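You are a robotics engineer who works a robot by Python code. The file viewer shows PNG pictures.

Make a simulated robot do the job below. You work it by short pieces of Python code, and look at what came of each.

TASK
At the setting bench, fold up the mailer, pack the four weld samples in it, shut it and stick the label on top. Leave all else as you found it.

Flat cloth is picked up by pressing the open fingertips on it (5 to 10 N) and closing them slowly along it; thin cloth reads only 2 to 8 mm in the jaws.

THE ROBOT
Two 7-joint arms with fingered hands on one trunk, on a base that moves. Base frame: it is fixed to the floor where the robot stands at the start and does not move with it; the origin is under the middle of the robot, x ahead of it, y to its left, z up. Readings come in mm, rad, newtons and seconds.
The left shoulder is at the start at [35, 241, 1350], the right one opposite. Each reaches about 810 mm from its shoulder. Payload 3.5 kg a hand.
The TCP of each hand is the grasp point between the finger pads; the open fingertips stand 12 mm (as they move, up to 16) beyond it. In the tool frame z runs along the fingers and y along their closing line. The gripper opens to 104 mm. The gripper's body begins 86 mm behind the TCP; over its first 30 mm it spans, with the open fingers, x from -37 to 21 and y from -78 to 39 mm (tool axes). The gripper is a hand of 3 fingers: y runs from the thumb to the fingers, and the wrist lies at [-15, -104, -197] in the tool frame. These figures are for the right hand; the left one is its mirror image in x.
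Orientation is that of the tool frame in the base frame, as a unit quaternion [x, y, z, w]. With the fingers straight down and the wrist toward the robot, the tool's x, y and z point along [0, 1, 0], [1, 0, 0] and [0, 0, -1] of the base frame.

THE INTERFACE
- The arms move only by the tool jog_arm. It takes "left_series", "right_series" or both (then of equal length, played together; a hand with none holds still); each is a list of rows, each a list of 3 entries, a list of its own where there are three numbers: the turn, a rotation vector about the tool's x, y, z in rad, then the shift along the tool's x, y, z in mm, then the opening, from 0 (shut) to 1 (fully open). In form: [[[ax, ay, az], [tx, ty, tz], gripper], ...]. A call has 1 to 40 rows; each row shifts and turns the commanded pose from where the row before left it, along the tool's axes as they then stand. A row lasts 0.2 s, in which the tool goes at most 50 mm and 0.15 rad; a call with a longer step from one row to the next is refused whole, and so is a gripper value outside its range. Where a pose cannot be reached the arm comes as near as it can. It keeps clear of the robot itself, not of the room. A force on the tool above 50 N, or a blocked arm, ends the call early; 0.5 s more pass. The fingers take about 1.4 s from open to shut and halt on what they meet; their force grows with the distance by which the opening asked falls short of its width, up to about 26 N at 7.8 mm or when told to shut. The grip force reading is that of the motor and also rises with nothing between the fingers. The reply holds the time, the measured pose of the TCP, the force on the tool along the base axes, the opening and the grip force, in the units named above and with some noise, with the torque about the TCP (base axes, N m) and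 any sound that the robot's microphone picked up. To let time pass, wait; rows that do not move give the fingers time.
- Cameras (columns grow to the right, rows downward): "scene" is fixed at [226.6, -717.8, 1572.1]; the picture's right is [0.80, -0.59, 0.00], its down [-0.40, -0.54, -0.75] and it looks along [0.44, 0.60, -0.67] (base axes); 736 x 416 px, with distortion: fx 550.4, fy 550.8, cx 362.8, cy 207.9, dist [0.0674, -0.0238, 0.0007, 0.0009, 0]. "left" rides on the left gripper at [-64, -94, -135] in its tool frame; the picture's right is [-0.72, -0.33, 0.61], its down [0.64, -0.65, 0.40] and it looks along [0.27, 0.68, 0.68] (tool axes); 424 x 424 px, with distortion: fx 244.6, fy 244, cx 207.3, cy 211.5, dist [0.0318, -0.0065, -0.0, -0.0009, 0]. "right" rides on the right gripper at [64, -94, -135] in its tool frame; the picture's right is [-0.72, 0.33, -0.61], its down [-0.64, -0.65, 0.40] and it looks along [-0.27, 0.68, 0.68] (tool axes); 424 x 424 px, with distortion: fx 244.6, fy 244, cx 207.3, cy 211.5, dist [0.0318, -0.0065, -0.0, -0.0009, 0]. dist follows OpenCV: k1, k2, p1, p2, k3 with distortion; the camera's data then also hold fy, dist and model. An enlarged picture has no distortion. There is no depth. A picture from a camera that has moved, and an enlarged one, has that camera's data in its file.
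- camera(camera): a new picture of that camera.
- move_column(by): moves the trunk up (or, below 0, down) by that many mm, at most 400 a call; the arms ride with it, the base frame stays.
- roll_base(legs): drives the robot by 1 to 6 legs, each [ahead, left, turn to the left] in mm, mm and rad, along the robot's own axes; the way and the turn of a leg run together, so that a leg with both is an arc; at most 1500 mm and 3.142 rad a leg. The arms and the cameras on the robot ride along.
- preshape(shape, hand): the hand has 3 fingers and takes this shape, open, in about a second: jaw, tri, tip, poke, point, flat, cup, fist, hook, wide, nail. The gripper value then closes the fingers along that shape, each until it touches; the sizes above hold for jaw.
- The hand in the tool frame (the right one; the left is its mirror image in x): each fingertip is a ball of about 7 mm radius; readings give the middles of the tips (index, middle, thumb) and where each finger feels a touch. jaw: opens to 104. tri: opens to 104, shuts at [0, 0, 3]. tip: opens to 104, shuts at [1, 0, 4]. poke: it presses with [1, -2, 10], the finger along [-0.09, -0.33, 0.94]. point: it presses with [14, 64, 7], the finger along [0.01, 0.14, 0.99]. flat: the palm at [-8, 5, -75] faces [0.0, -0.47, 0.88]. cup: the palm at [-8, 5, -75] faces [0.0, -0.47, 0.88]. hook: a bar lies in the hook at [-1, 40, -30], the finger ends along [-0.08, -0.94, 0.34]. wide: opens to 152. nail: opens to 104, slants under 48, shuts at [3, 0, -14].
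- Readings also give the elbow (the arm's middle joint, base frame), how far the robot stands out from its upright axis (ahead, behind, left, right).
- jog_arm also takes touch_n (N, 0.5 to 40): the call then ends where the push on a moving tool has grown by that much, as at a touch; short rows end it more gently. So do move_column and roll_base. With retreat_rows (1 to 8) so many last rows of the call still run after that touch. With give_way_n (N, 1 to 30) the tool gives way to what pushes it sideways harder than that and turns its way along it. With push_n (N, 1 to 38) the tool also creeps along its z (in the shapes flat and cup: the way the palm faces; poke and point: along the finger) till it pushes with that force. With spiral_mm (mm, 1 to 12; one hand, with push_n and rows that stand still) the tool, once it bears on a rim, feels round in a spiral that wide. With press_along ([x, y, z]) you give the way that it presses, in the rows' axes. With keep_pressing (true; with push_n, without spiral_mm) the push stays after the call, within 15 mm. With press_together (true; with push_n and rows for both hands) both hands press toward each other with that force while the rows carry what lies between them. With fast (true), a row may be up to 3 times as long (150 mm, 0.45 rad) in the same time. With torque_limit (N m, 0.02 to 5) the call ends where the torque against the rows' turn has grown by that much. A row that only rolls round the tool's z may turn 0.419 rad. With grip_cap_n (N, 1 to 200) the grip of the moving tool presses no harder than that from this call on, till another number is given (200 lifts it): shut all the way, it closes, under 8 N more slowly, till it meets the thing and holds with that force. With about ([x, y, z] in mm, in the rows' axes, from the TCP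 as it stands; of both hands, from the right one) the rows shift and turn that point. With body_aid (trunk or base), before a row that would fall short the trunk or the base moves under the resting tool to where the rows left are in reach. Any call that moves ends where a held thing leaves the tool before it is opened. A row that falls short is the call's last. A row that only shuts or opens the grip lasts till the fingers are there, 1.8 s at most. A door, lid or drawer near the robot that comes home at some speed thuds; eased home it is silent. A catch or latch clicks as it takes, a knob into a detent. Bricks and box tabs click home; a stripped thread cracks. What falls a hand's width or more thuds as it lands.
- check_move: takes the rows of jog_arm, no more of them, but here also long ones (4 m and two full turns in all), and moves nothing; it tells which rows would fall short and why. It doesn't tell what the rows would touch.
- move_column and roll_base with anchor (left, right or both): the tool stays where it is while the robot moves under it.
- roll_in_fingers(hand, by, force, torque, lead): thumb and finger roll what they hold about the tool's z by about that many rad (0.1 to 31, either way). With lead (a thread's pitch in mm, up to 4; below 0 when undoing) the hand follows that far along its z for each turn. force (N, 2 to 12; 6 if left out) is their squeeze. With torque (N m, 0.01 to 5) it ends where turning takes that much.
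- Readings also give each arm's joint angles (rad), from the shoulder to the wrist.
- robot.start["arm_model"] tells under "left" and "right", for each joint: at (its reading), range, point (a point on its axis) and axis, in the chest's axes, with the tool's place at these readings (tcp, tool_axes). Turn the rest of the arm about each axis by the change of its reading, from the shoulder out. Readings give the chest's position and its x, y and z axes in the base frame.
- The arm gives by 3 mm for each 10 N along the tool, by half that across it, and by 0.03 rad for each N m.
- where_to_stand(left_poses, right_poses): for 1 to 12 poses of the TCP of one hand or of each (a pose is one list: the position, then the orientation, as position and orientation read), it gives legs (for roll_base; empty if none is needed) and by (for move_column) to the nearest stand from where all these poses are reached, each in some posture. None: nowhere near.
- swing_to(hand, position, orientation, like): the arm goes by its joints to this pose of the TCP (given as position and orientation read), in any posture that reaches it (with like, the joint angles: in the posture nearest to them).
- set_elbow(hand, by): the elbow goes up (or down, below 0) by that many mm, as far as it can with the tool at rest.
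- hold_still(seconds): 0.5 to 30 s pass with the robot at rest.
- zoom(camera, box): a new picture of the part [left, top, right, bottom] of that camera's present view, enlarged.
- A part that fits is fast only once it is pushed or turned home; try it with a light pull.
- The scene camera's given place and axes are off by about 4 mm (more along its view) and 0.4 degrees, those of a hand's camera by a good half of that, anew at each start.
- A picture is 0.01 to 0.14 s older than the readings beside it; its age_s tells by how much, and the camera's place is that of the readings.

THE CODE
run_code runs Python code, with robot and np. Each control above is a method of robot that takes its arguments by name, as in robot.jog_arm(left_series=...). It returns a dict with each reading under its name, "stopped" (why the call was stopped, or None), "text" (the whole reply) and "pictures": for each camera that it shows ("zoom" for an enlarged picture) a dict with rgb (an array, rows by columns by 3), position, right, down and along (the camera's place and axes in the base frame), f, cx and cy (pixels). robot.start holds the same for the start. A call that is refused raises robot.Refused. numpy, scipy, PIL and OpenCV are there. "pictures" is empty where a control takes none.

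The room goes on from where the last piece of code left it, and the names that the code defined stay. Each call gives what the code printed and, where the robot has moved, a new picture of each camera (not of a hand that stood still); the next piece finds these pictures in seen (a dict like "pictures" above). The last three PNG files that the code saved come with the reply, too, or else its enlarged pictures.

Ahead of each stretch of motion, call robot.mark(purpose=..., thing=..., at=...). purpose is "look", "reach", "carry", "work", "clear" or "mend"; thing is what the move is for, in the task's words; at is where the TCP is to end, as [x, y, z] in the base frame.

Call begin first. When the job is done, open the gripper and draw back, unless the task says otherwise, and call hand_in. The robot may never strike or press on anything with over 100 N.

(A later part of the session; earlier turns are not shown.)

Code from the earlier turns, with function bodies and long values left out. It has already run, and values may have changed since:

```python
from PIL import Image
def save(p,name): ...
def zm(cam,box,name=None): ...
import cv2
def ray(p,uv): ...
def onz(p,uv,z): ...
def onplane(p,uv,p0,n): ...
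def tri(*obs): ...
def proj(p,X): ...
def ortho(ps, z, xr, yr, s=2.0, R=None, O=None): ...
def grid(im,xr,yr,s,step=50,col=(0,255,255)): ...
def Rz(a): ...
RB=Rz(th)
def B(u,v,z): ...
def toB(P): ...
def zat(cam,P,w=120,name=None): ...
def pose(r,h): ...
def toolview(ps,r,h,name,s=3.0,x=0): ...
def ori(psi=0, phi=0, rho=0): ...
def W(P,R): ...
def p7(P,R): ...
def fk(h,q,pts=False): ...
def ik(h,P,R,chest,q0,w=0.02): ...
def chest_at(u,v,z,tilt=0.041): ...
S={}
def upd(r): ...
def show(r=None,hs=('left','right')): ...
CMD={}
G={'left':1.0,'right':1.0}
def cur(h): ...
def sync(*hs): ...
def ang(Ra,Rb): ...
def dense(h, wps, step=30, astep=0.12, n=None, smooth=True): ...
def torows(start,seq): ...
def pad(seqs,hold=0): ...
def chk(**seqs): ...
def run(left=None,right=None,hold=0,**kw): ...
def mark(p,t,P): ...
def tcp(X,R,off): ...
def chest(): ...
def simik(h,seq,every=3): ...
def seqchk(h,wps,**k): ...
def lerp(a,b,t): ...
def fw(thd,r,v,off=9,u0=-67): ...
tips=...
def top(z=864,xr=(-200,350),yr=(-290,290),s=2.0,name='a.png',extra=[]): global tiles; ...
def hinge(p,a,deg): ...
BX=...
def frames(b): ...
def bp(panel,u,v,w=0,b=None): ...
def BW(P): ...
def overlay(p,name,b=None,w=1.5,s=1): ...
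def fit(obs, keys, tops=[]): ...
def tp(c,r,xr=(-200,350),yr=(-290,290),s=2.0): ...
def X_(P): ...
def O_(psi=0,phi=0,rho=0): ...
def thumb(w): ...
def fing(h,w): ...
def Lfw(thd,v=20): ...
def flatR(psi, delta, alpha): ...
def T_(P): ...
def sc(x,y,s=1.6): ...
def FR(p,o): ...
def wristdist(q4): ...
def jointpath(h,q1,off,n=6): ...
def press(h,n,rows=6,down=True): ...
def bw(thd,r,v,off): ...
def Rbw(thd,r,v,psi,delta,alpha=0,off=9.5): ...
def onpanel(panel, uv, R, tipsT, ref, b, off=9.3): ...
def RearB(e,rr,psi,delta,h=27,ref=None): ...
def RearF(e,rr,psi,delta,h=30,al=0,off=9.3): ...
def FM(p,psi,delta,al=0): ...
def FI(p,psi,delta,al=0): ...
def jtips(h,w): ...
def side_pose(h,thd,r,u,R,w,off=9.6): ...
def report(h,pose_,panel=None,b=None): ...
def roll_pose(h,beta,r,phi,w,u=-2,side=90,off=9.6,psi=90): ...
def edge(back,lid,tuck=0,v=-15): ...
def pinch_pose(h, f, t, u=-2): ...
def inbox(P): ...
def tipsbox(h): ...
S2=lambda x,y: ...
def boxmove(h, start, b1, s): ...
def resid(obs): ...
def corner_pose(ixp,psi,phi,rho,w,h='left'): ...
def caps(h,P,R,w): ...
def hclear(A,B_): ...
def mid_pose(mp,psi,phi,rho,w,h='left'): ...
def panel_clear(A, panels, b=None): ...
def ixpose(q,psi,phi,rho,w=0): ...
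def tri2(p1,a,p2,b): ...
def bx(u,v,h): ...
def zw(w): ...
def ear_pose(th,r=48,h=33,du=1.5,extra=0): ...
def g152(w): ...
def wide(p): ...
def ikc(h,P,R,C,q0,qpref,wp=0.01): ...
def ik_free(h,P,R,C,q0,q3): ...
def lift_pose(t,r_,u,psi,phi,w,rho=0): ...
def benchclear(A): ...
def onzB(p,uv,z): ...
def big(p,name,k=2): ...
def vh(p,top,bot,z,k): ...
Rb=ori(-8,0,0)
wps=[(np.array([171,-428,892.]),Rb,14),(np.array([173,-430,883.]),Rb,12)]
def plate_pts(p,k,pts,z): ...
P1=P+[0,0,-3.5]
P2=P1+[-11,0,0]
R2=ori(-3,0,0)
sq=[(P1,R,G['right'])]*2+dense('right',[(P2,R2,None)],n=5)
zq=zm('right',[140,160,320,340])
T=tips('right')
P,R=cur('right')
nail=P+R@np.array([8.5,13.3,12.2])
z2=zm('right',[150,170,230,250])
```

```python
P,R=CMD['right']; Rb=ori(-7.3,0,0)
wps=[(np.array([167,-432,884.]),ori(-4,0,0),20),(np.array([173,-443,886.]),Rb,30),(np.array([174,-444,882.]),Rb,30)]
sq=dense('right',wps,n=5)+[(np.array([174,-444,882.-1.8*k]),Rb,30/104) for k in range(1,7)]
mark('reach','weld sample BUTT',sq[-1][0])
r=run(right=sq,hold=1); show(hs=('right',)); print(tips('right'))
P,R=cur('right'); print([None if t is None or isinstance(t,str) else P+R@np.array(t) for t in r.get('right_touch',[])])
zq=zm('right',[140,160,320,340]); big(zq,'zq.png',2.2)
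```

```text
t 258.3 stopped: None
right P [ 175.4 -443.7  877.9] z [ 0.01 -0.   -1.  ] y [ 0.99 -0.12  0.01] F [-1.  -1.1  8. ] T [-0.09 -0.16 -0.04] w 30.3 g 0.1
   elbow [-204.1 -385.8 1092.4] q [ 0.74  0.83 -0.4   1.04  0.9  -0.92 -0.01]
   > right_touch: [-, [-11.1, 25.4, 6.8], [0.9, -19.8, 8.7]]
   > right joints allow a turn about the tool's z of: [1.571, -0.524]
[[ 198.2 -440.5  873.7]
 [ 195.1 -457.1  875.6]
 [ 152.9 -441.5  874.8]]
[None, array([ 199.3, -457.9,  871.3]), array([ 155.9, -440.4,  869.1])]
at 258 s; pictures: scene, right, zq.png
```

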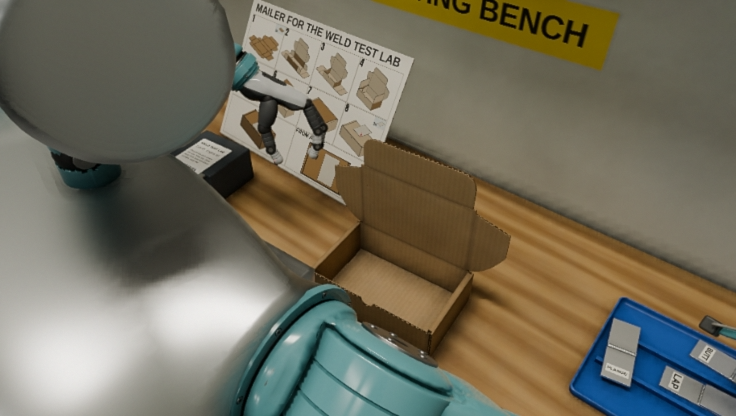

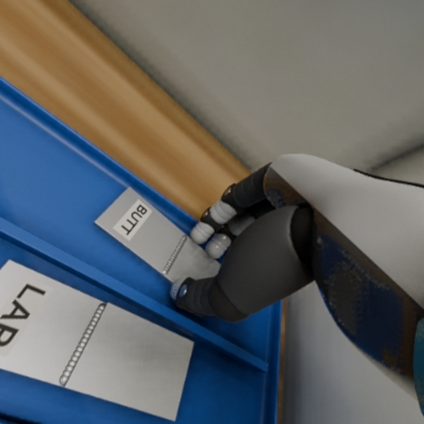

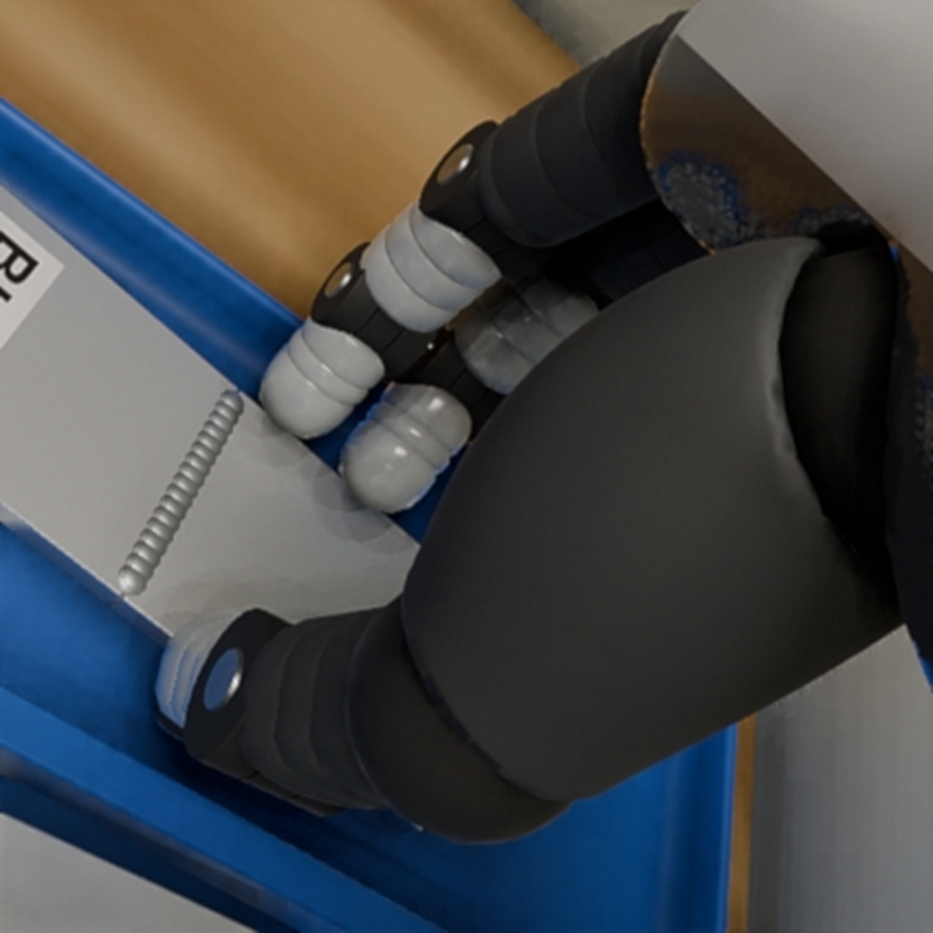

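```python
P,R=CMD['right']
sq=[(P+np.array([-7,0.8,-1.5])*k/4,R,G['right']) for k in range(1,5)]
mark('work','weld sample BUTT',sq[-1][0])
r=run(right=sq,hold=1); show(hs=('right',)); print(tips('right'))
def touchB(h):
    P,R=cur(h); print('touch',[None if t is None or isinstance(t,str) else np.round(P+R@np.array(t),1).tolist() for t in S['r'].get(h+'_touch',[])])
touchB('right')
zq=zm('right',[140,160,320,340]); big(zq,'zq.png',2.2)
```

```text
t 259.8 stopped: None
right P [ 170.  -443.   878.4] z [ 0.02 -0.   -1.  ] y [ 0.99 -0.12  0.02] F [ 4.6 -0.7 10.8] T [-0.16 -0.29  0.05] w 31.8 g 0.1
   elbow [-215.7 -392.7 1089.2] q [ 0.7   0.85 -0.39  1.1   0.9  -0.91  0.02]
   > right_touch: [[7.9, 23.3, 11.5], [-11.7, 22.7, 9.9], -]
   > right joints allow a turn about the tool's z of: [1.571, -0.524]
[[ 194.1 -440.3  875.3]
 [ 194.  -457.5  874.9]
 [ 147.5 -440.7  875.1]]
touch [[194.3, -438.1, 867.3], [191.2, -457.5, 868.9], None]
at 260 s; pictures: scene, right, zq.png
```

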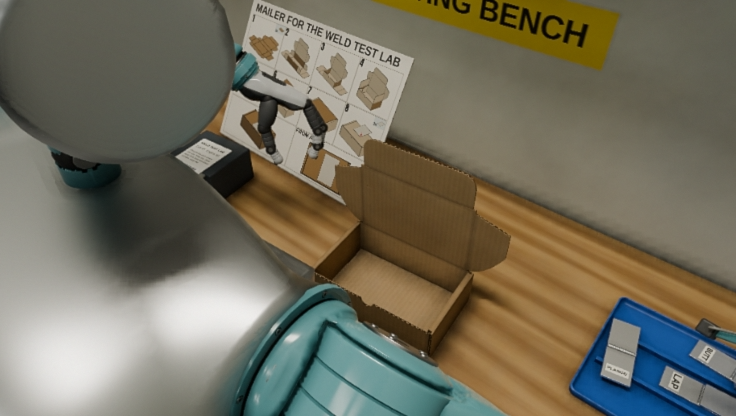

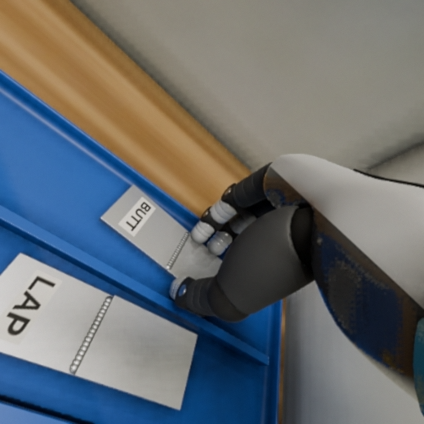

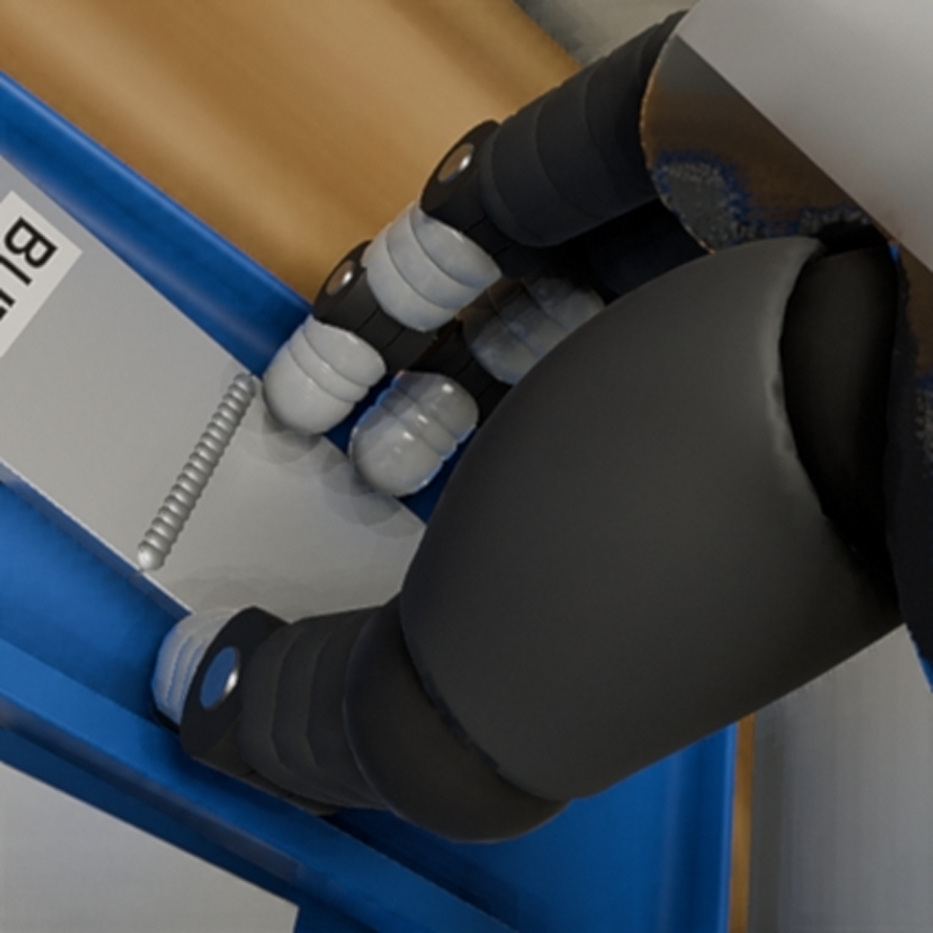

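```python
P,R=CMD['right']; print(P)
P1=P+[1,0,4.5]
sq=[(P1,R,G['right'])]+[(P1,R,w/104) for w in (24,16,8,0,0,0,0)]
mark('reach','weld sample BUTT',P1)
r=run(right=sq,grip_cap_n=14); show(hs=('right',)); print(tips('right'),r['right_fingertips']); touchB('right')
zq=zm('right',[140,160,320,340]); big(zq,'zq.png',2.2)
```

```text
[ 167.  -443.2  869.7]
t 261.9 stopped: None
right P [ 167.  -442.7  877.7] z [ 0.  0. -1.] y [ 0.99 -0.13  0.  ] F [ 1.2 -0.6  3.8] T [ 0.    0.01 -0.04] w 27.0 g 13.7
   elbow [-212.3 -393.4 1089.5] q [ 0.7   0.86 -0.39  1.1   0.9  -0.93  0.03]
   > left_mean force: [0.03, -0.15, 0.08]
   > right_mean force: [0.28, 1.01, 3.72]
   > right_touch: [[7.8, 18.3, 11.8], [-10.6, 18.0, 12.2], [-5.2, -18.6, 9.7]]
   > right joints allow a turn about the tool's z of: [1.571, -0.698]
[[ 185.9 -438.3  874.6]
 [ 187.4 -456.3  875.2]
 [ 149.2 -440.1  876.1]] [[6.7, 18.2, 3.2], [-10.9, 21.9, 2.5], [0.3, -18.0, 1.6]]
touch [[186.2, -437.2, 866.0], [183.6, -455.4, 865.5], [147.9, -445.4, 867.9]]
at 262 s; pictures: scene, right, zq.png
```

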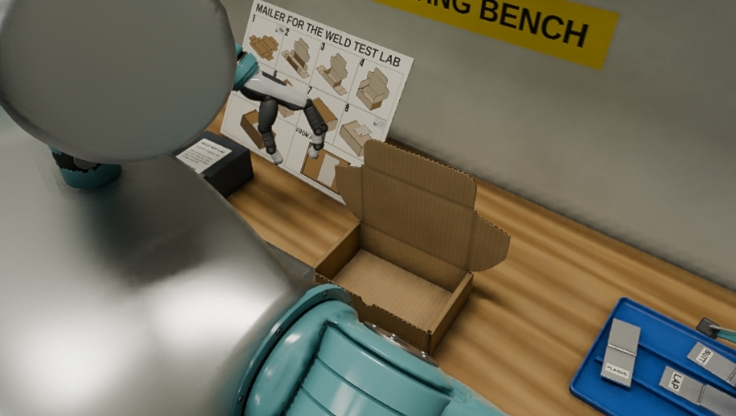

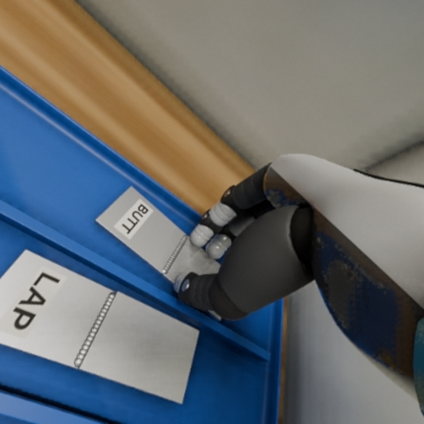

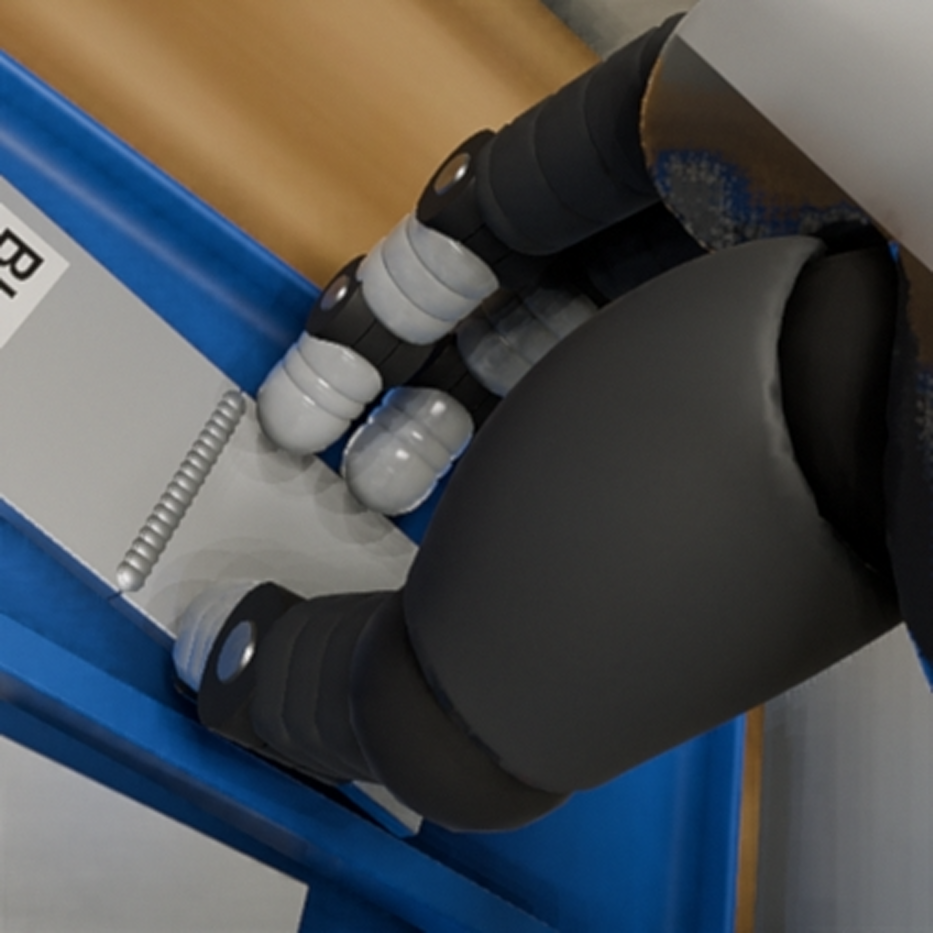

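```python
P,R=CMD['right']
sq=[(P+[0,0,z],R,0.) for z in (2,4,6,9,13,18)]
mark('carry','weld sample BUTT',sq[-1][0])
r=run(right=sq,hold=2); show(hs=('right',)); print(r['right_fingertips']); touchB('right')
zq=zm('right',[90,160,320,390]); big(zq,'zq.png',2.2)
zp=zat('left',BW(np.array([160,-440,885.]))[0],w=50); big(zp,'zp.png',2)
```

```text
t 263.6 stopped: None
right P [ 166.2 -442.9  892.6] z [-0.  0. -1.] y [ 0.99 -0.12 -0.  ] F [ 0.7 -1.1 -0.8] T [-0.02 -0.    0.  ] w 27.0 g 14.0
   elbow [-215.7 -398.8 1092.2] q [ 0.71  0.88 -0.39  1.14  0.91 -0.97  0.04]
   > left_mean force: [0.09, -0.39, -0.1]
   > right_mean force: [0.09, 0.15, -0.41]
   > right_touch: [[9.4, 18.7, 10.7], [-14.9, 18.1, 11.6], [-6.2, -18.8, 9.5]]
   > right joints allow a turn about the tool's z of: [1.571, -0.698]
[[6.7, 18.2, 3.2], [-10.9, 21.9, 2.5], [-1.3, -18.4, 1.6]]
touch [[186.0, -435.8, 881.9], [182.3, -459.9, 881.0], [146.8, -446.7, 883.1]]
at 264 s; pictures: scene, right, zq.png, zp.png
```

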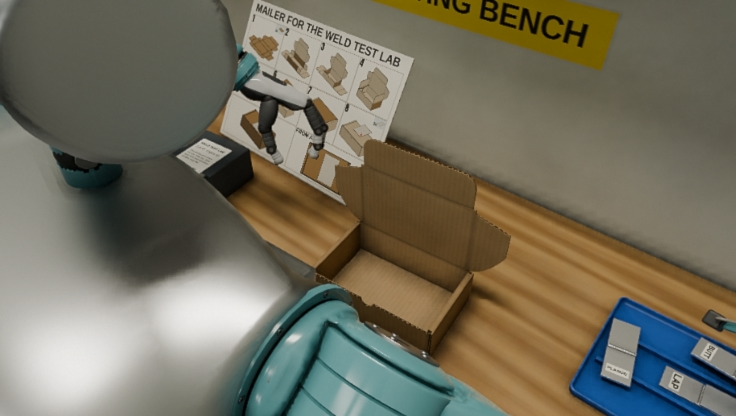

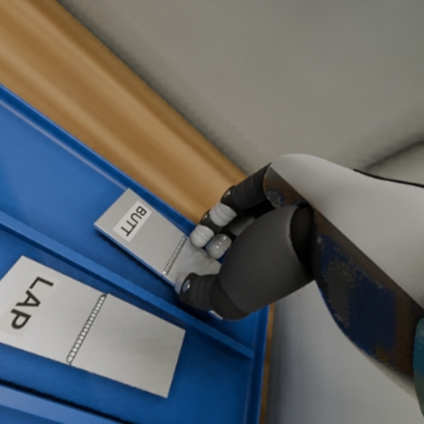

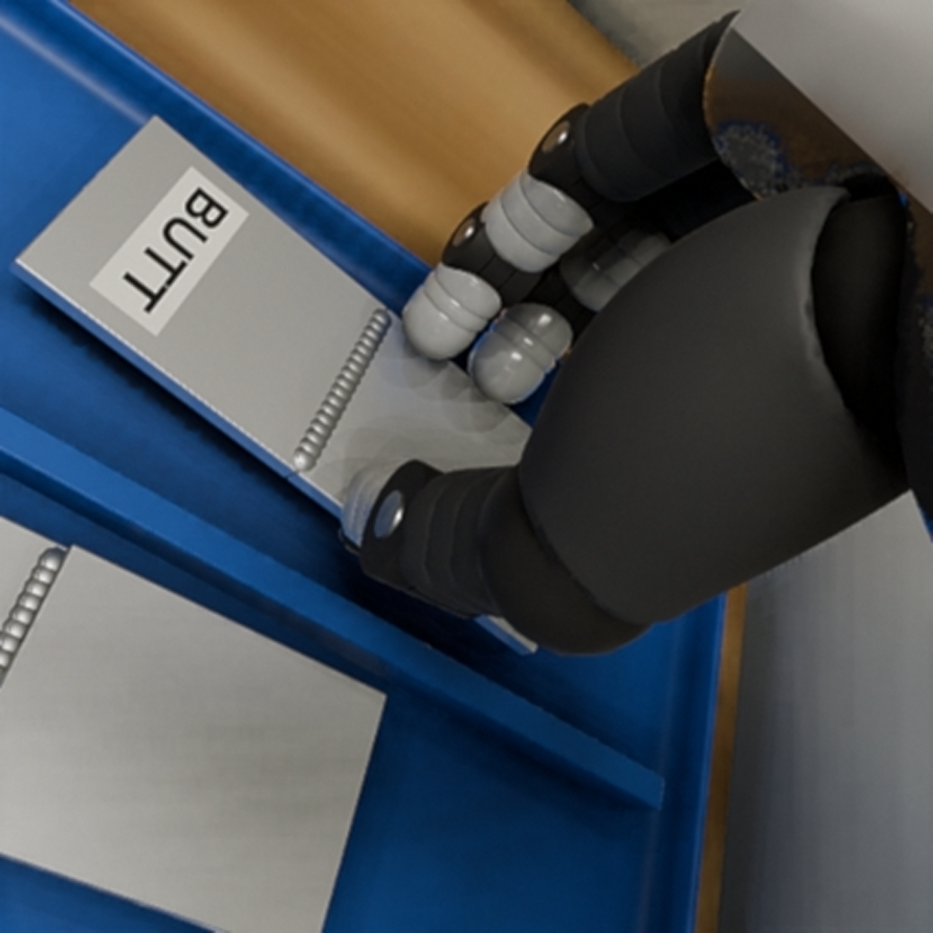

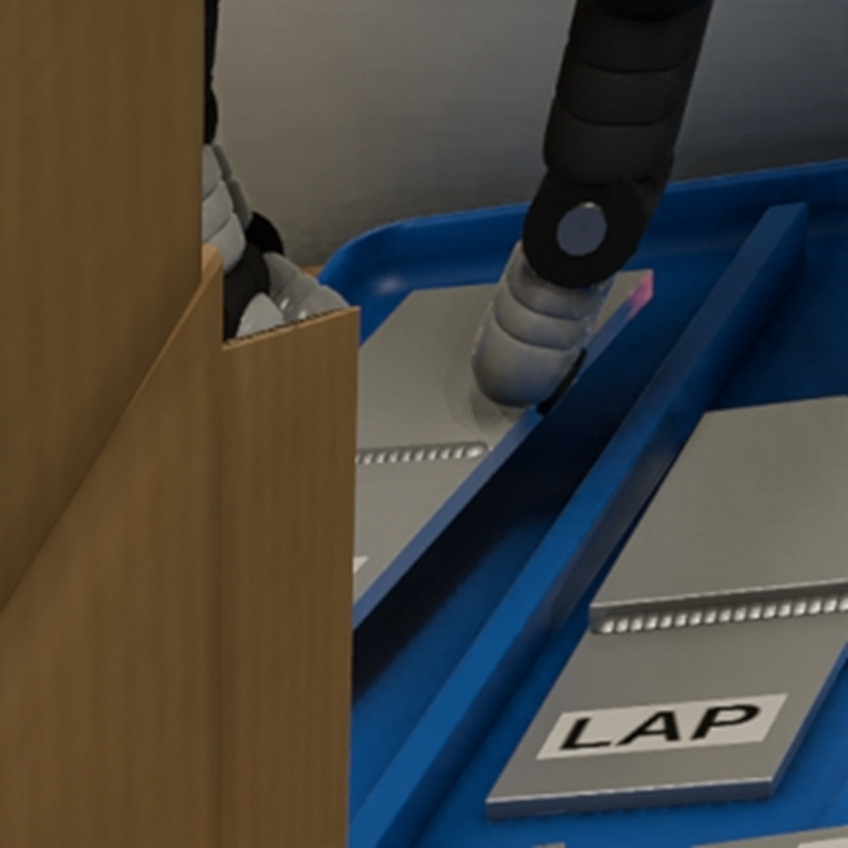

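```python
def ontool(p,uv,h,zt):
    P,R=cur(h); o,d=ray(p,uv); o=R.T@(toB(o)-P); d=R.T@(RB.T@d); t=(zt-o[2])/d[2]; return o+t*d
print([np.round(ontool(zq,sc(*uv,2.2),'right',10.3),1).tolist() for uv in [(157,117),(15,260),(536,646)]])
sync('right'); P,R=CMD['right']; Rp=O_(0,0,0)
def ease(h,wps,step,astep=0.1):
    # even rows with a gentle start and stop
    fine=dense(h,wps,step=step/8,astep=astep/8); N=len(fine); n=int(np.ceil(N/8))+2
    w=np.ones(n); w[0]=w[-1]=0.35; w[1]=w[-2]=0.75; c=np.cumsum(w)/w.sum()
    return [fine[min(N-1,max(0,int(round(x*N))-1))] for x in c]
wps=[(P+[-15,15,28],R,0),(np.array([60,-300,945.]),ori(-2,0,0),0),(bx(-14,-190,98),Rp,0),(bx(-10,-60,100),Rp,0),(bx(-8,-18,80),Rp,0),(bx(-7,-13,26),Rp,0)]
sq=ease('right',wps,34); chk(right=sq)
print([panel_clear(caps('right',a[0],a[1],27),['lid','wingR','tuck','front','sideR','back'])[0] for a in sq])
def platepts(P,R,c=13.5,zt=14): return np.array([[*(P+R@np.array([c+x,y,zt])),0] for x in np.linspace(-55,55,12) for y in (-20,0,20)])
print([panel_clear(platepts(a[0],a[1]),['lid','wingR','front','sideR','inR','topR','back'])[0] for a in sq])
```

```text
[[67.5, 16.8, 10.3], [68.5, -20.5, 10.3], [-41.5, -20.2, 10.3]]
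check 20 rows: every row is in reach
right fingertips at the last pose, as now bent (base frame): [[620.0, -283.0, 885.0], [628.0, -298.0, 885.0], [588.0, -302.0, 886.0]]
[230.4, 221.9, 204.6, 184.6, 167.5, 151.4, 141.1, 135.9, 107.5, 85.6, 59.6, 37.0, 26.7, 22.8, 20.0, 18.8, 17.4, 17.3, 15.7, 9.1]
[284.2, 268.3, 242.2, 212.2, 184.8, 155.0, 127.3, 103.1, 79.0, 64.8, 45.6, 22.5, 20.3, 20.9, 21.4, 21.5, 35.3, 37.7, 38.2, 38.5]
at 264 s; pictures: scene
```

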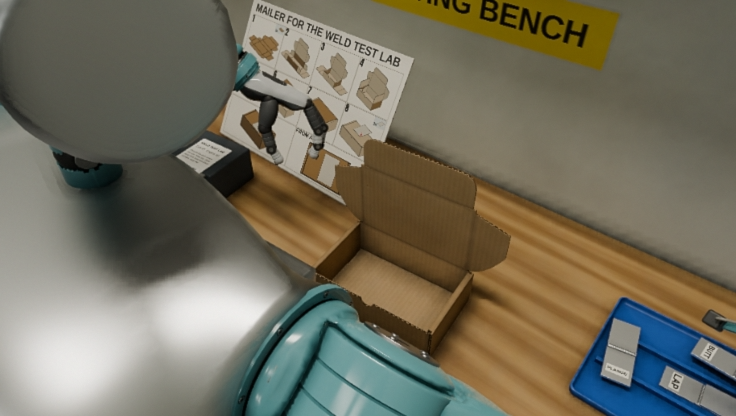

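```python
mark('carry','weld sample BUTT',bx(-7,-13,15))
r=run(right=sq); 
if not r['stopped']:
    P,R=CMD['right']; r=run(right=[(P+[0,0,-2.5*k],R,0.) for k in range(1,8)],touch_n=3)
G['right']=0.; show(hs=('right',)); tipsbox('right')
zl=zm('left',[260,120,424,290]); big(zl,'zl.png',2)
```

```text
STOPPED stopped in row 7 (right hand): the force on the tool changed by as much as was asked; the commanded pose now lies on the row's line, as far along as the tool got
t 269.9 stopped: stopped in row 7 (right hand): the force on the tool changed by as much as was asked; the commanded pose now lies on the row's line, as far along as the tool got
right P [-14.   21.4 876.6] z [ 0.  0. -1.] y [1.   0.06 0.  ] F [-0.1  0.  -0.4] T [ 0.03 -0.05  0.04] w 27.0 g 14.1
   elbow [-211.9 -249.8  989.2] q [ 0.56  0.34 -1.06  2.09  0.01 -1.68  1.06]
   > right_touch: [[7.8, 18.8, 10.7], [-14.7, 19.5, 11.2], [-6.4, -19.7, 9.7]]
   > right joints allow a turn about the tool's z of: [0.698, -4.363]
   > stopped in row 7 (right hand): the force on the tool changed by as much as was asked; the commanded pose now lies on the row's line, as far along as the tool got
right tips tool [[5.2, 18.5, 3.4], [-10.9, 21.9, 2.5], [-1.3, -18.4, 1.6]]  box [[12.8, -8.8, 11.9], [16.1, -24.9, 12.7], [-24.2, -15.3, 13.5]]
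   touch box [[13.1, -6.2, 4.6], [13.7, -28.7, 4.0], [-25.4, -20.3, 5.4]]
at 270 s; pictures: scene, right, zl.png
```

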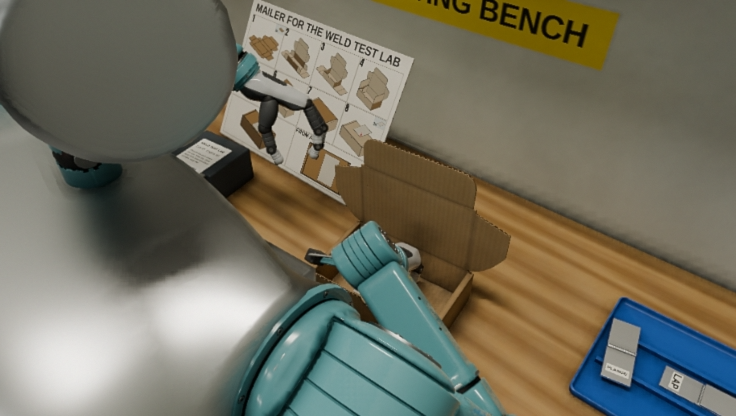

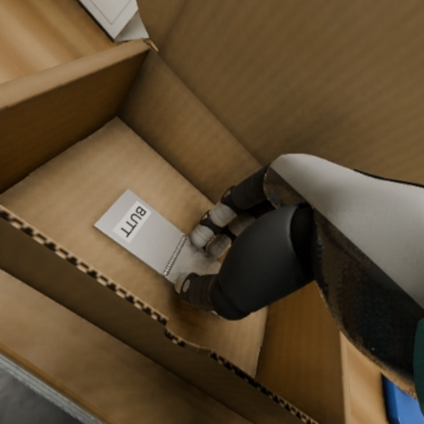

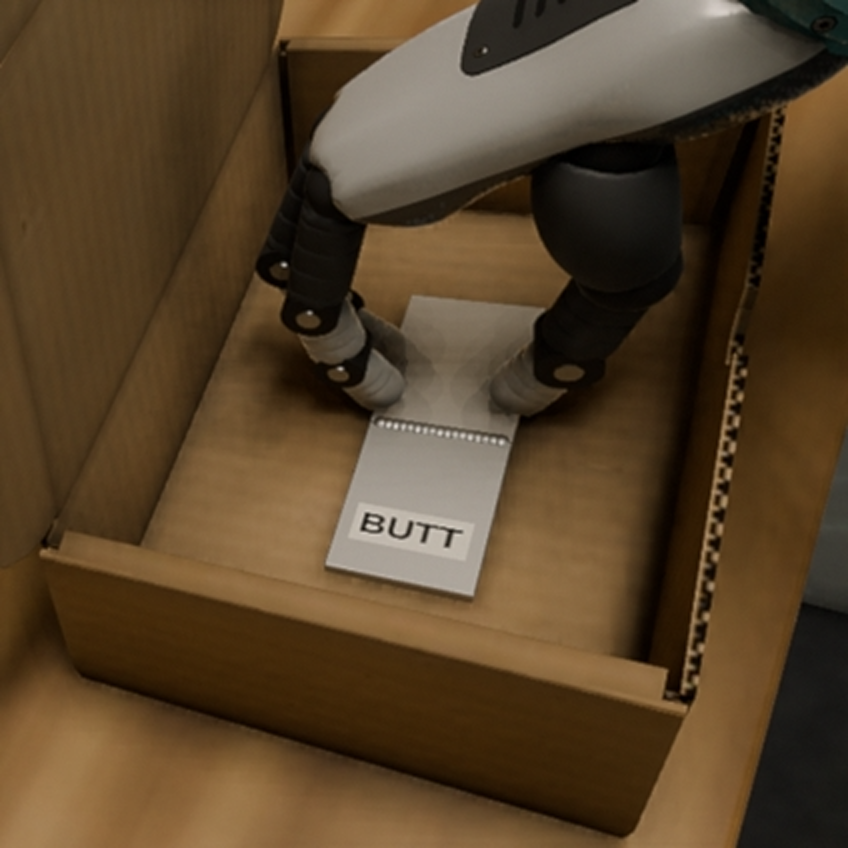

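```python
print(BX)
show()
print(G, CMD.keys())
```

```text
{'u': -9.049575118336252, 'v': 35.662306132931654, 'z': 861.4, 'yaw': 3.30060633560144, 'pitch': 0, 'roll': 0, 'front': 90.08318559313467, 'back': 91.39497308845358, 'lid': -0.14468649068512526, 'tuck': 2, 'wingL': 0.3572124677635181, 'wingR': -4.89690435075057, 'earFL': 90, 'earFR': 90, 'earBL': 90, 'earBR': 90, 'sideL': 90, 'sideR': 90, 'topL': 90, 'topR': 90, 'inL': 90, 'inR': 90}
t 269.9 stopped: stopped in row 7 (right hand): the force on the tool changed by as much as was asked; the commanded pose now lies on the row's line, as far along as the tool got
left P [  18.8  245.7 1041.5] z [-0.2  -0.3  -0.93] y [ 0.8  -0.61  0.03] F [0.2 0.1 0.6] T [-0.    0.02 -0.04] w 41.6 g 0.0
   elbow [-204.9  533.6 1352.6] q [ 2.37  0.92 -2.58  2.02 -0.8   0.35  2.98]
right P [-14.   21.4 876.6] z [ 0.  0. -1.] y [1.   0.06 0.  ] F [-0.1  0.  -0.4] T [ 0.03 -0.05  0.04] w 27.0 g 14.1
   elbow [-211.9 -249.8  989.2] q [ 0.56  0.34 -1.06  2.09  0.01 -1.68  1.06]
   > right_touch: [[7.8, 18.8, 10.7], [-14.7, 19.5, 11.2], [-6.4, -19.7, 9.7]]
   > right joints allow a turn about the tool's z of: [0.698, -4.363]
   > stopped in row 7 (right hand): the force on the tool changed by as much as was asked; the commanded pose now lies on the row's line, as far along as the tool got
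{'left': 0.29605263157894735, 'right': 0.0} dict_keys(['left', 'right'])
at 270 s; pictures: none, as the robot has not moved
```

```python
ps={c:robot.camera(camera=c)['pictures'][c] for c in ('scene','left','right')}
big(ps['scene'],'s.png',1.6); big(ps['left'],'l.png',2); big(ps['right'],'r.png',2)
```

```text
at 270 s; pictures: s.png, l.png, r.png
```

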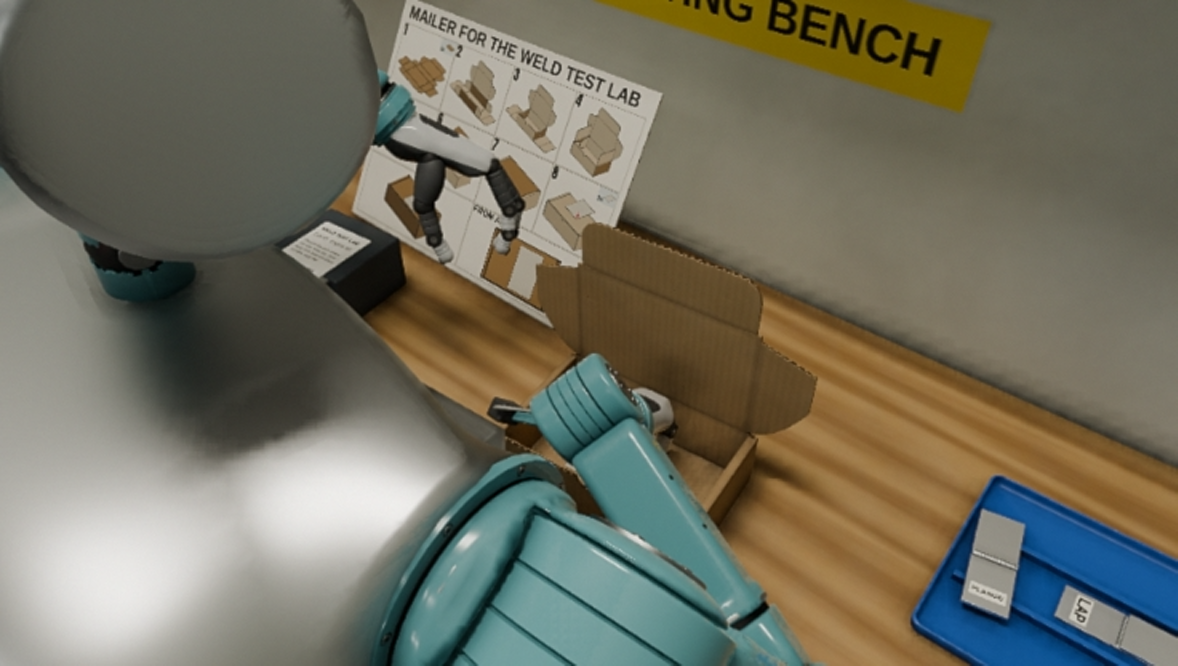

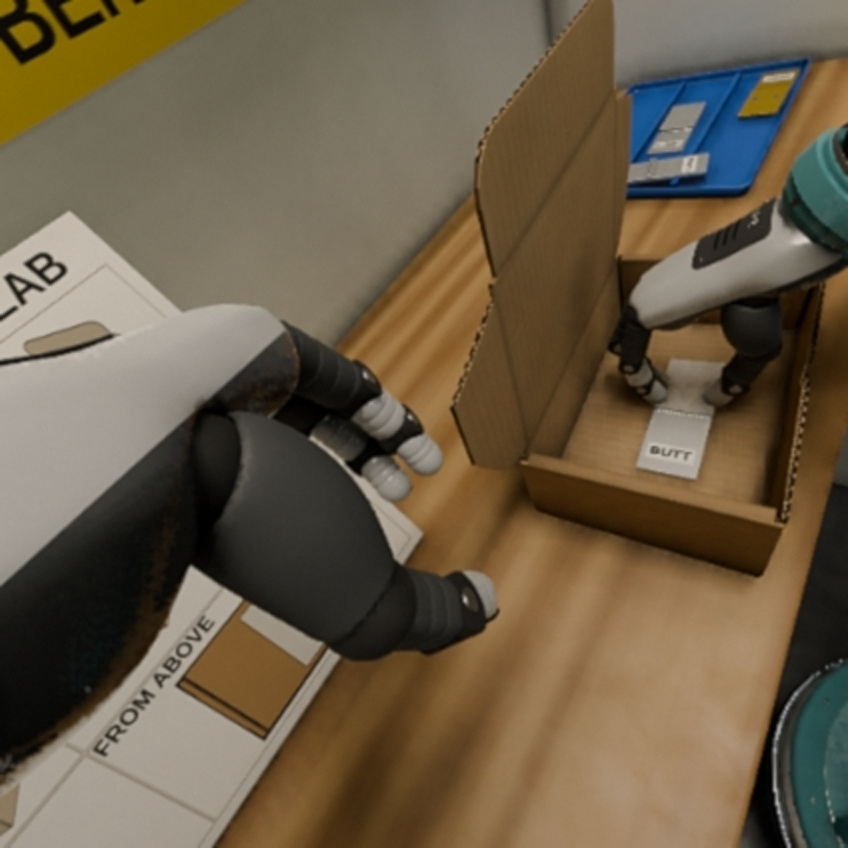

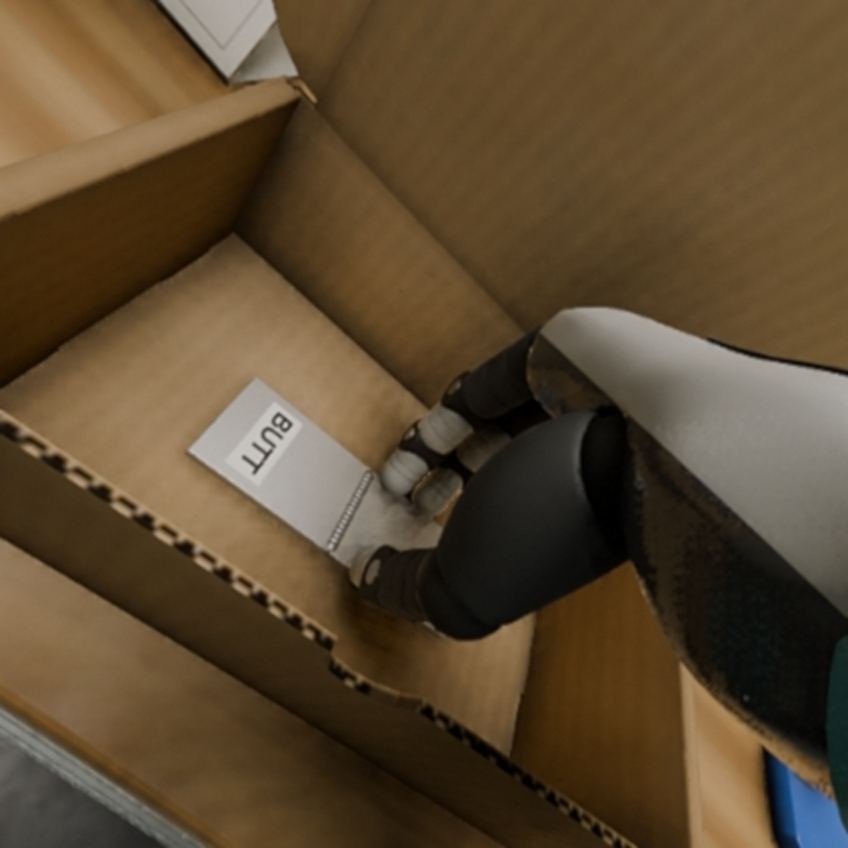

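```python
pz=zm('scene',[600,320,736,416],'z1.png')
pl=zm('left',[305,20,415,130],'z2.png')
print(pz['rgb'].shape,pl['rgb'].shape)
```

```text
(416, 736, 3) (424, 424, 3)
at 270 s; pictures: z1.png, z2.png
```

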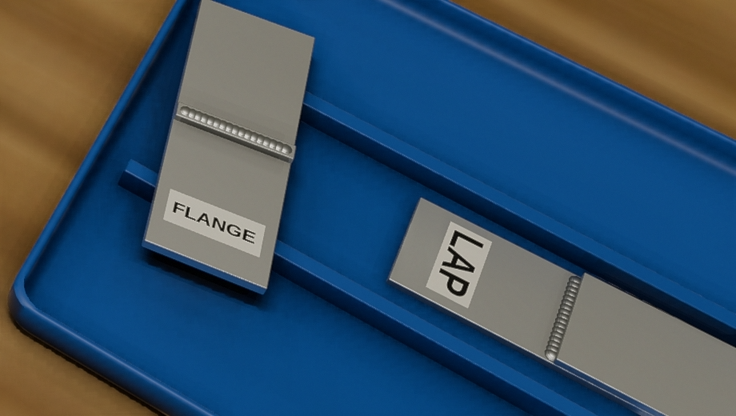

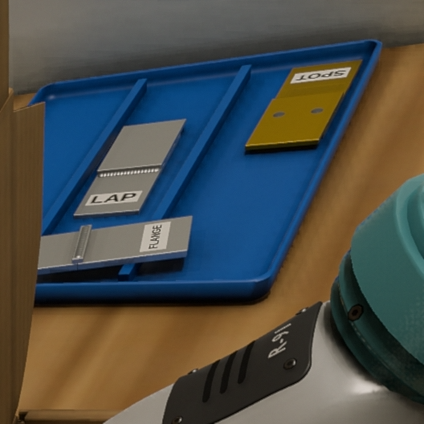

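```python
P0,R0_=CMD['right']; print(P0,inbox(P0))
Rb0=ori(BX['yaw'])
s0=[(P0,R0_,34/104.)]
seqA=dense('right',[(P0,R0_,34)],n=1)
Gs=G['right']; G['right']=34/104.
wps=[(bx(-6,-14,45),R0_,34),(bx(-8,-20,80),R0_,34),(bx(-10,-60,98),ori(2),34),(bx(-12,-180,98),ori(1),32),((60,-320,945),ori(0),31),((103,-405,915),ori(0),31),((104,-410,895),ori(0),31)]
seq=ease('right',wps,step=34)
G['right']=Gs
print(len(seq))
PAN=['front','back','lid','tuck','wingR','sideR','topR','inR','sideL']
print(min(panel_clear(caps('right',P,R,g*104),PAN) for P,R,g in seq))
r=chk(right=seqA+seq)
```

```text
[-14.   21.4 876.6] [ -5.8 -14.   15.2]
18
(9.1, 'front')
check 19 rows: every row is in reach
right fingertips at the last pose, as now bent (base frame): [[854.0, -666.0, 893.0], [861.0, -681.0, 893.0], [821.0, -682.0, 894.0]]
at 270 s; pictures: scene
```

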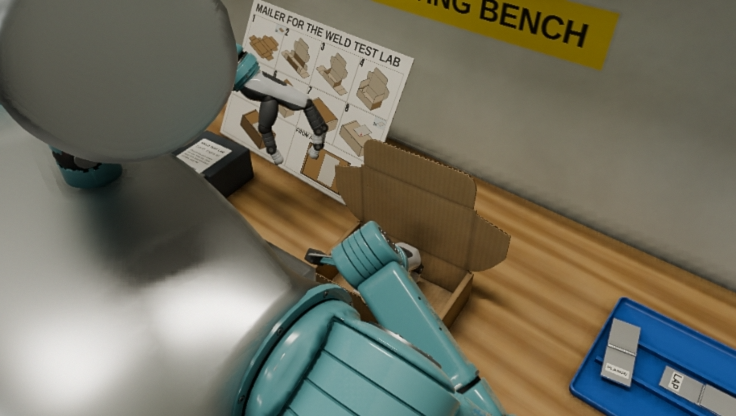

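```python
mark('clear','weld sample BUTT',bx(-8,-20,80))
r=run(right=[(P0,R0_,38/104.)])
show(hs=('right',))
wps=[(bx(-6,-14,45),R0_,38),(bx(-8,-20,80),R0_,36),(bx(-10,-60,98),ori(2),34),(bx(-12,-180,98),ori(1),32),((60,-320,945),ori(0),31),((103,-405,915),ori(0),31),((104,-410,895),ori(0),31)]
seq=ease('right',wps,step=34)
if not r['stopped'] or 'left the tool' in r['stopped']:
    mark('reach','weld sample LAP',(104,-410,895))
    r=run(right=seq)
show(hs=('right',)); tipsbox('right')
pr=robot.camera(camera='right')['pictures']['right']
pz=zat('right',B(108,-395,868),130,'z1.png')
pl=zm('left',[250,110,424,284],'z2.png')
```

```text
t 270.9 stopped: None
right P [-13.9  21.1 876.5] z [ 0.  0. -1.] y [1.   0.06 0.  ] F [-0.  -0.5 -0.6] T [0.02 0.02 0.  ] w 37.3 g 0.0
   elbow [-211.9 -249.8  989.2] q [ 0.56  0.34 -1.06  2.09  0.01 -1.68  1.06]
   > left_mean force: [-0.32, 0.2, 0.07]
   > right_mean force: [-0.17, -0.18, 0.18]
   > right joints allow a turn about the tool's z of: [0.698, -4.363]
t 275.0 stopped: None
right P [ 103.8 -409.3  894.5] z [-0.  0. -1.] y [ 1. -0. -0.] F [-0.5  0.4 -0.4] T [-0.01  0.   -0.01] w 31.9 g 0.0
   elbow [-280.2 -433.5 1103.1] q [ 0.39  1.06 -0.29  1.52  0.99 -0.94  0.15]
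   > right joints allow a turn about the tool's z of: [2.443, -1.222]
right tips tool [[6.3, 23.6, 4.2], [-10.9, 23.1, 3.8], [-0.1, -23.1, 3.2]]  box [[111.0, -445.9, 28.8], [109.5, -463.0, 29.2], [64.0, -449.5, 30.0]]
at 275 s; pictures: scene, right, z1.png, z2.png
```

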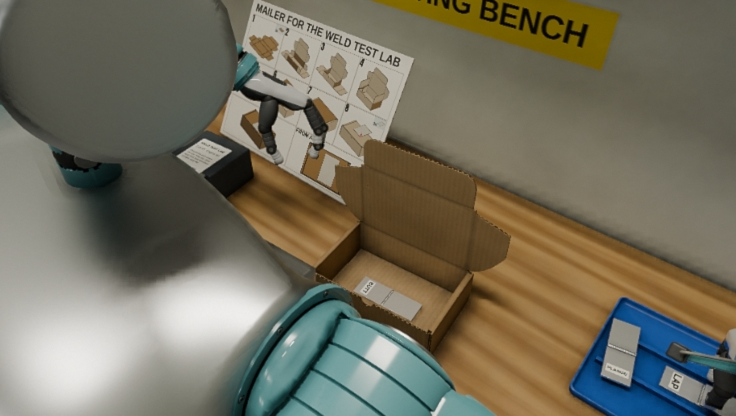

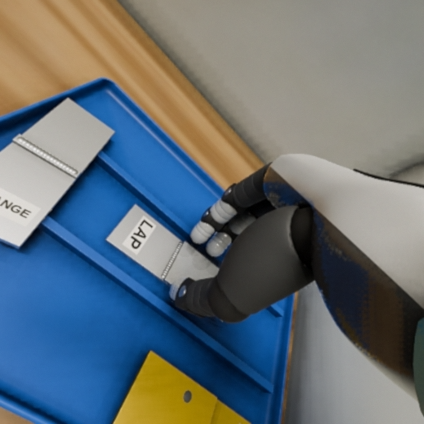

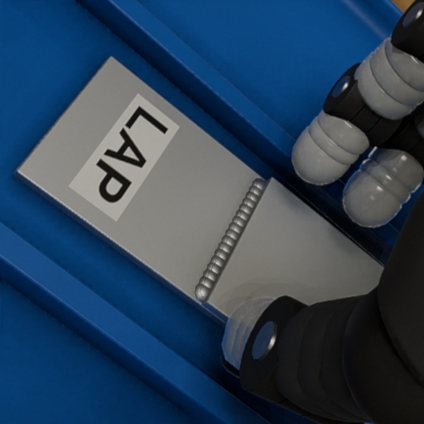

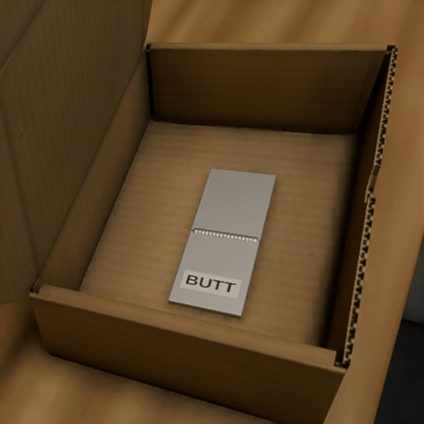

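```python
pa=zm('right',[120,170,210,260]); 
im=np.clip((np.asarray(pa['rgb']).astype(float)/255)**0.6*255,0,255).astype(np.uint8)
Image.fromarray(cv2.resize(im,None,fx=2,fy=2,interpolation=cv2.INTER_CUBIC)).save('z1.png')
pb=zm('right',[95,215,185,305])
im=np.clip((np.asarray(pb['rgb']).astype(float)/255)**0.6*255,0,255).astype(np.uint8)
Image.fromarray(cv2.resize(im,None,fx=2,fy=2,interpolation=cv2.INTER_CUBIC)).save('z2.png')
print(toB(np.array(pa['position'])))
```

```text
[   9.  -346.  1030.4]
at 275 s; pictures: z1.png, z2.png
```

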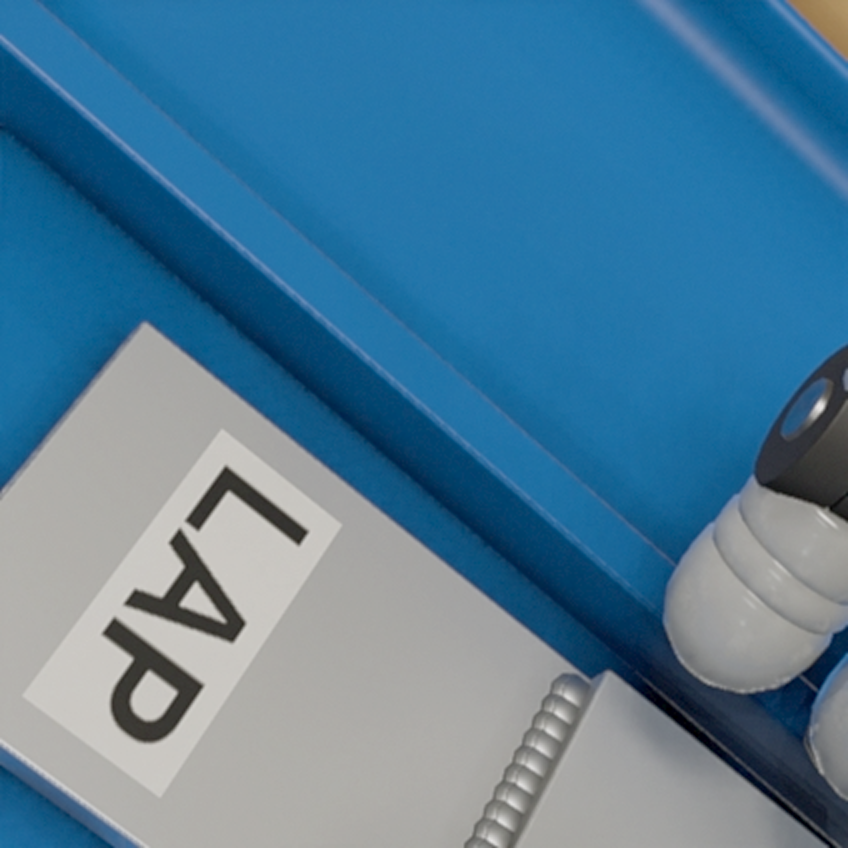

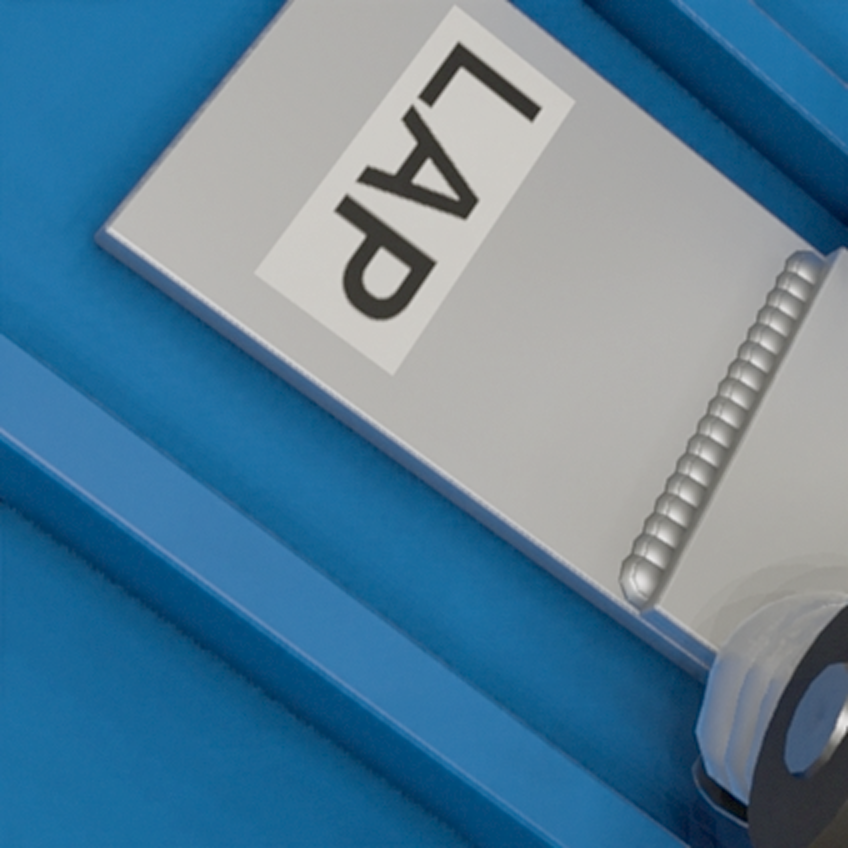

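```python
z0=863.5
print('far rail base',plate_pts(pa,2,[(5,128),(300,380),(620,657)],z0))
for z in (870.5,872,873.5): print('far rail top near edge',z,plate_pts(pa,2,[(3,38),(300,308),(650,618)],z),'far edge',plate_pts(pa,2,[(38,2),(660,555)],z))
print('plate far edge low',plate_pts(pa,2,[(146,321),(590,679)],z0+2.5),'upper',plate_pts(pa,2,[(608,670),(830,846)],z0+5))
print('near edge top',plate_pts(pb,2,[(106,230),(630,603)],z0+2.5),'bottom',plate_pts(pb,2,[(96,240),(700,685)],z0),'upper',plate_pts(pb,2,[(655,607),(715,652)],z0+5))
print('near rail base',plate_pts(pb,2,[(3,497),(480,846)],z0))
for z in (870.5,872,873.5): print('near rail top',z,plate_pts(pb,2,[(3,433),(562,846)],z),plate_pts(pb,2,[(3,338),(688,846)],z))
print(tips('right'))
# where the tips appear vs. readings
for t in tips('right'): print(proj(pa,B(*t))[0]*2)
```

```text
far rail base [[134.6, -334.5], [133.8, -367.2], [132.6, -406.1]]
far rail top near edge 870.5 [[136.4, -329.9], [134.5, -362.6], [132.9, -404.4]] far edge [[141.8, -329.8], [139.3, -402.4]]
far rail top near edge 872 [[135.2, -330.0], [133.4, -362.5], [131.7, -403.8]] far edge [[140.5, -329.9], [138.1, -401.9]]
far rail top near edge 873.5 [[134.0, -330.2], [132.2, -362.3], [130.6, -403.3]] far edge [[139.3, -330.1], [136.8, -401.3]]
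plate far edge low [[126.5, -353.6], [126.7, -403.6]] upper [[126.9, -403.9], [127.4, -431.4]]
near edge top [[88.5, -353.8], [89.3, -403.0]] bottom [[88.6, -353.9], [88.4, -412.4]] upper [[89.0, -404.1], [89.0, -410.3]]
near rail base [[69.7, -360.1], [68.5, -402.5]]
near rail top 870.5 [[70.6, -356.9], [69.2, -405.6]] [[75.8, -353.0], [74.4, -414.5]]
near rail top 872 [[70.0, -356.8], [68.6, -405.0]] [[75.2, -352.9], [73.8, -413.8]]
near rail top 873.5 [[69.5, -356.7], [68.1, -404.5]] [[74.6, -352.8], [73.2, -413.2]]
[[ 127.4 -403.1  890.2]
 [ 126.9 -420.3  890.6]
 [  80.7 -409.4  891.4]]
[746.4 575.8]
[894.3 703.8]
[ 588.4 1101.1]
at 275 s; pictures: none, as the robot has not moved
```

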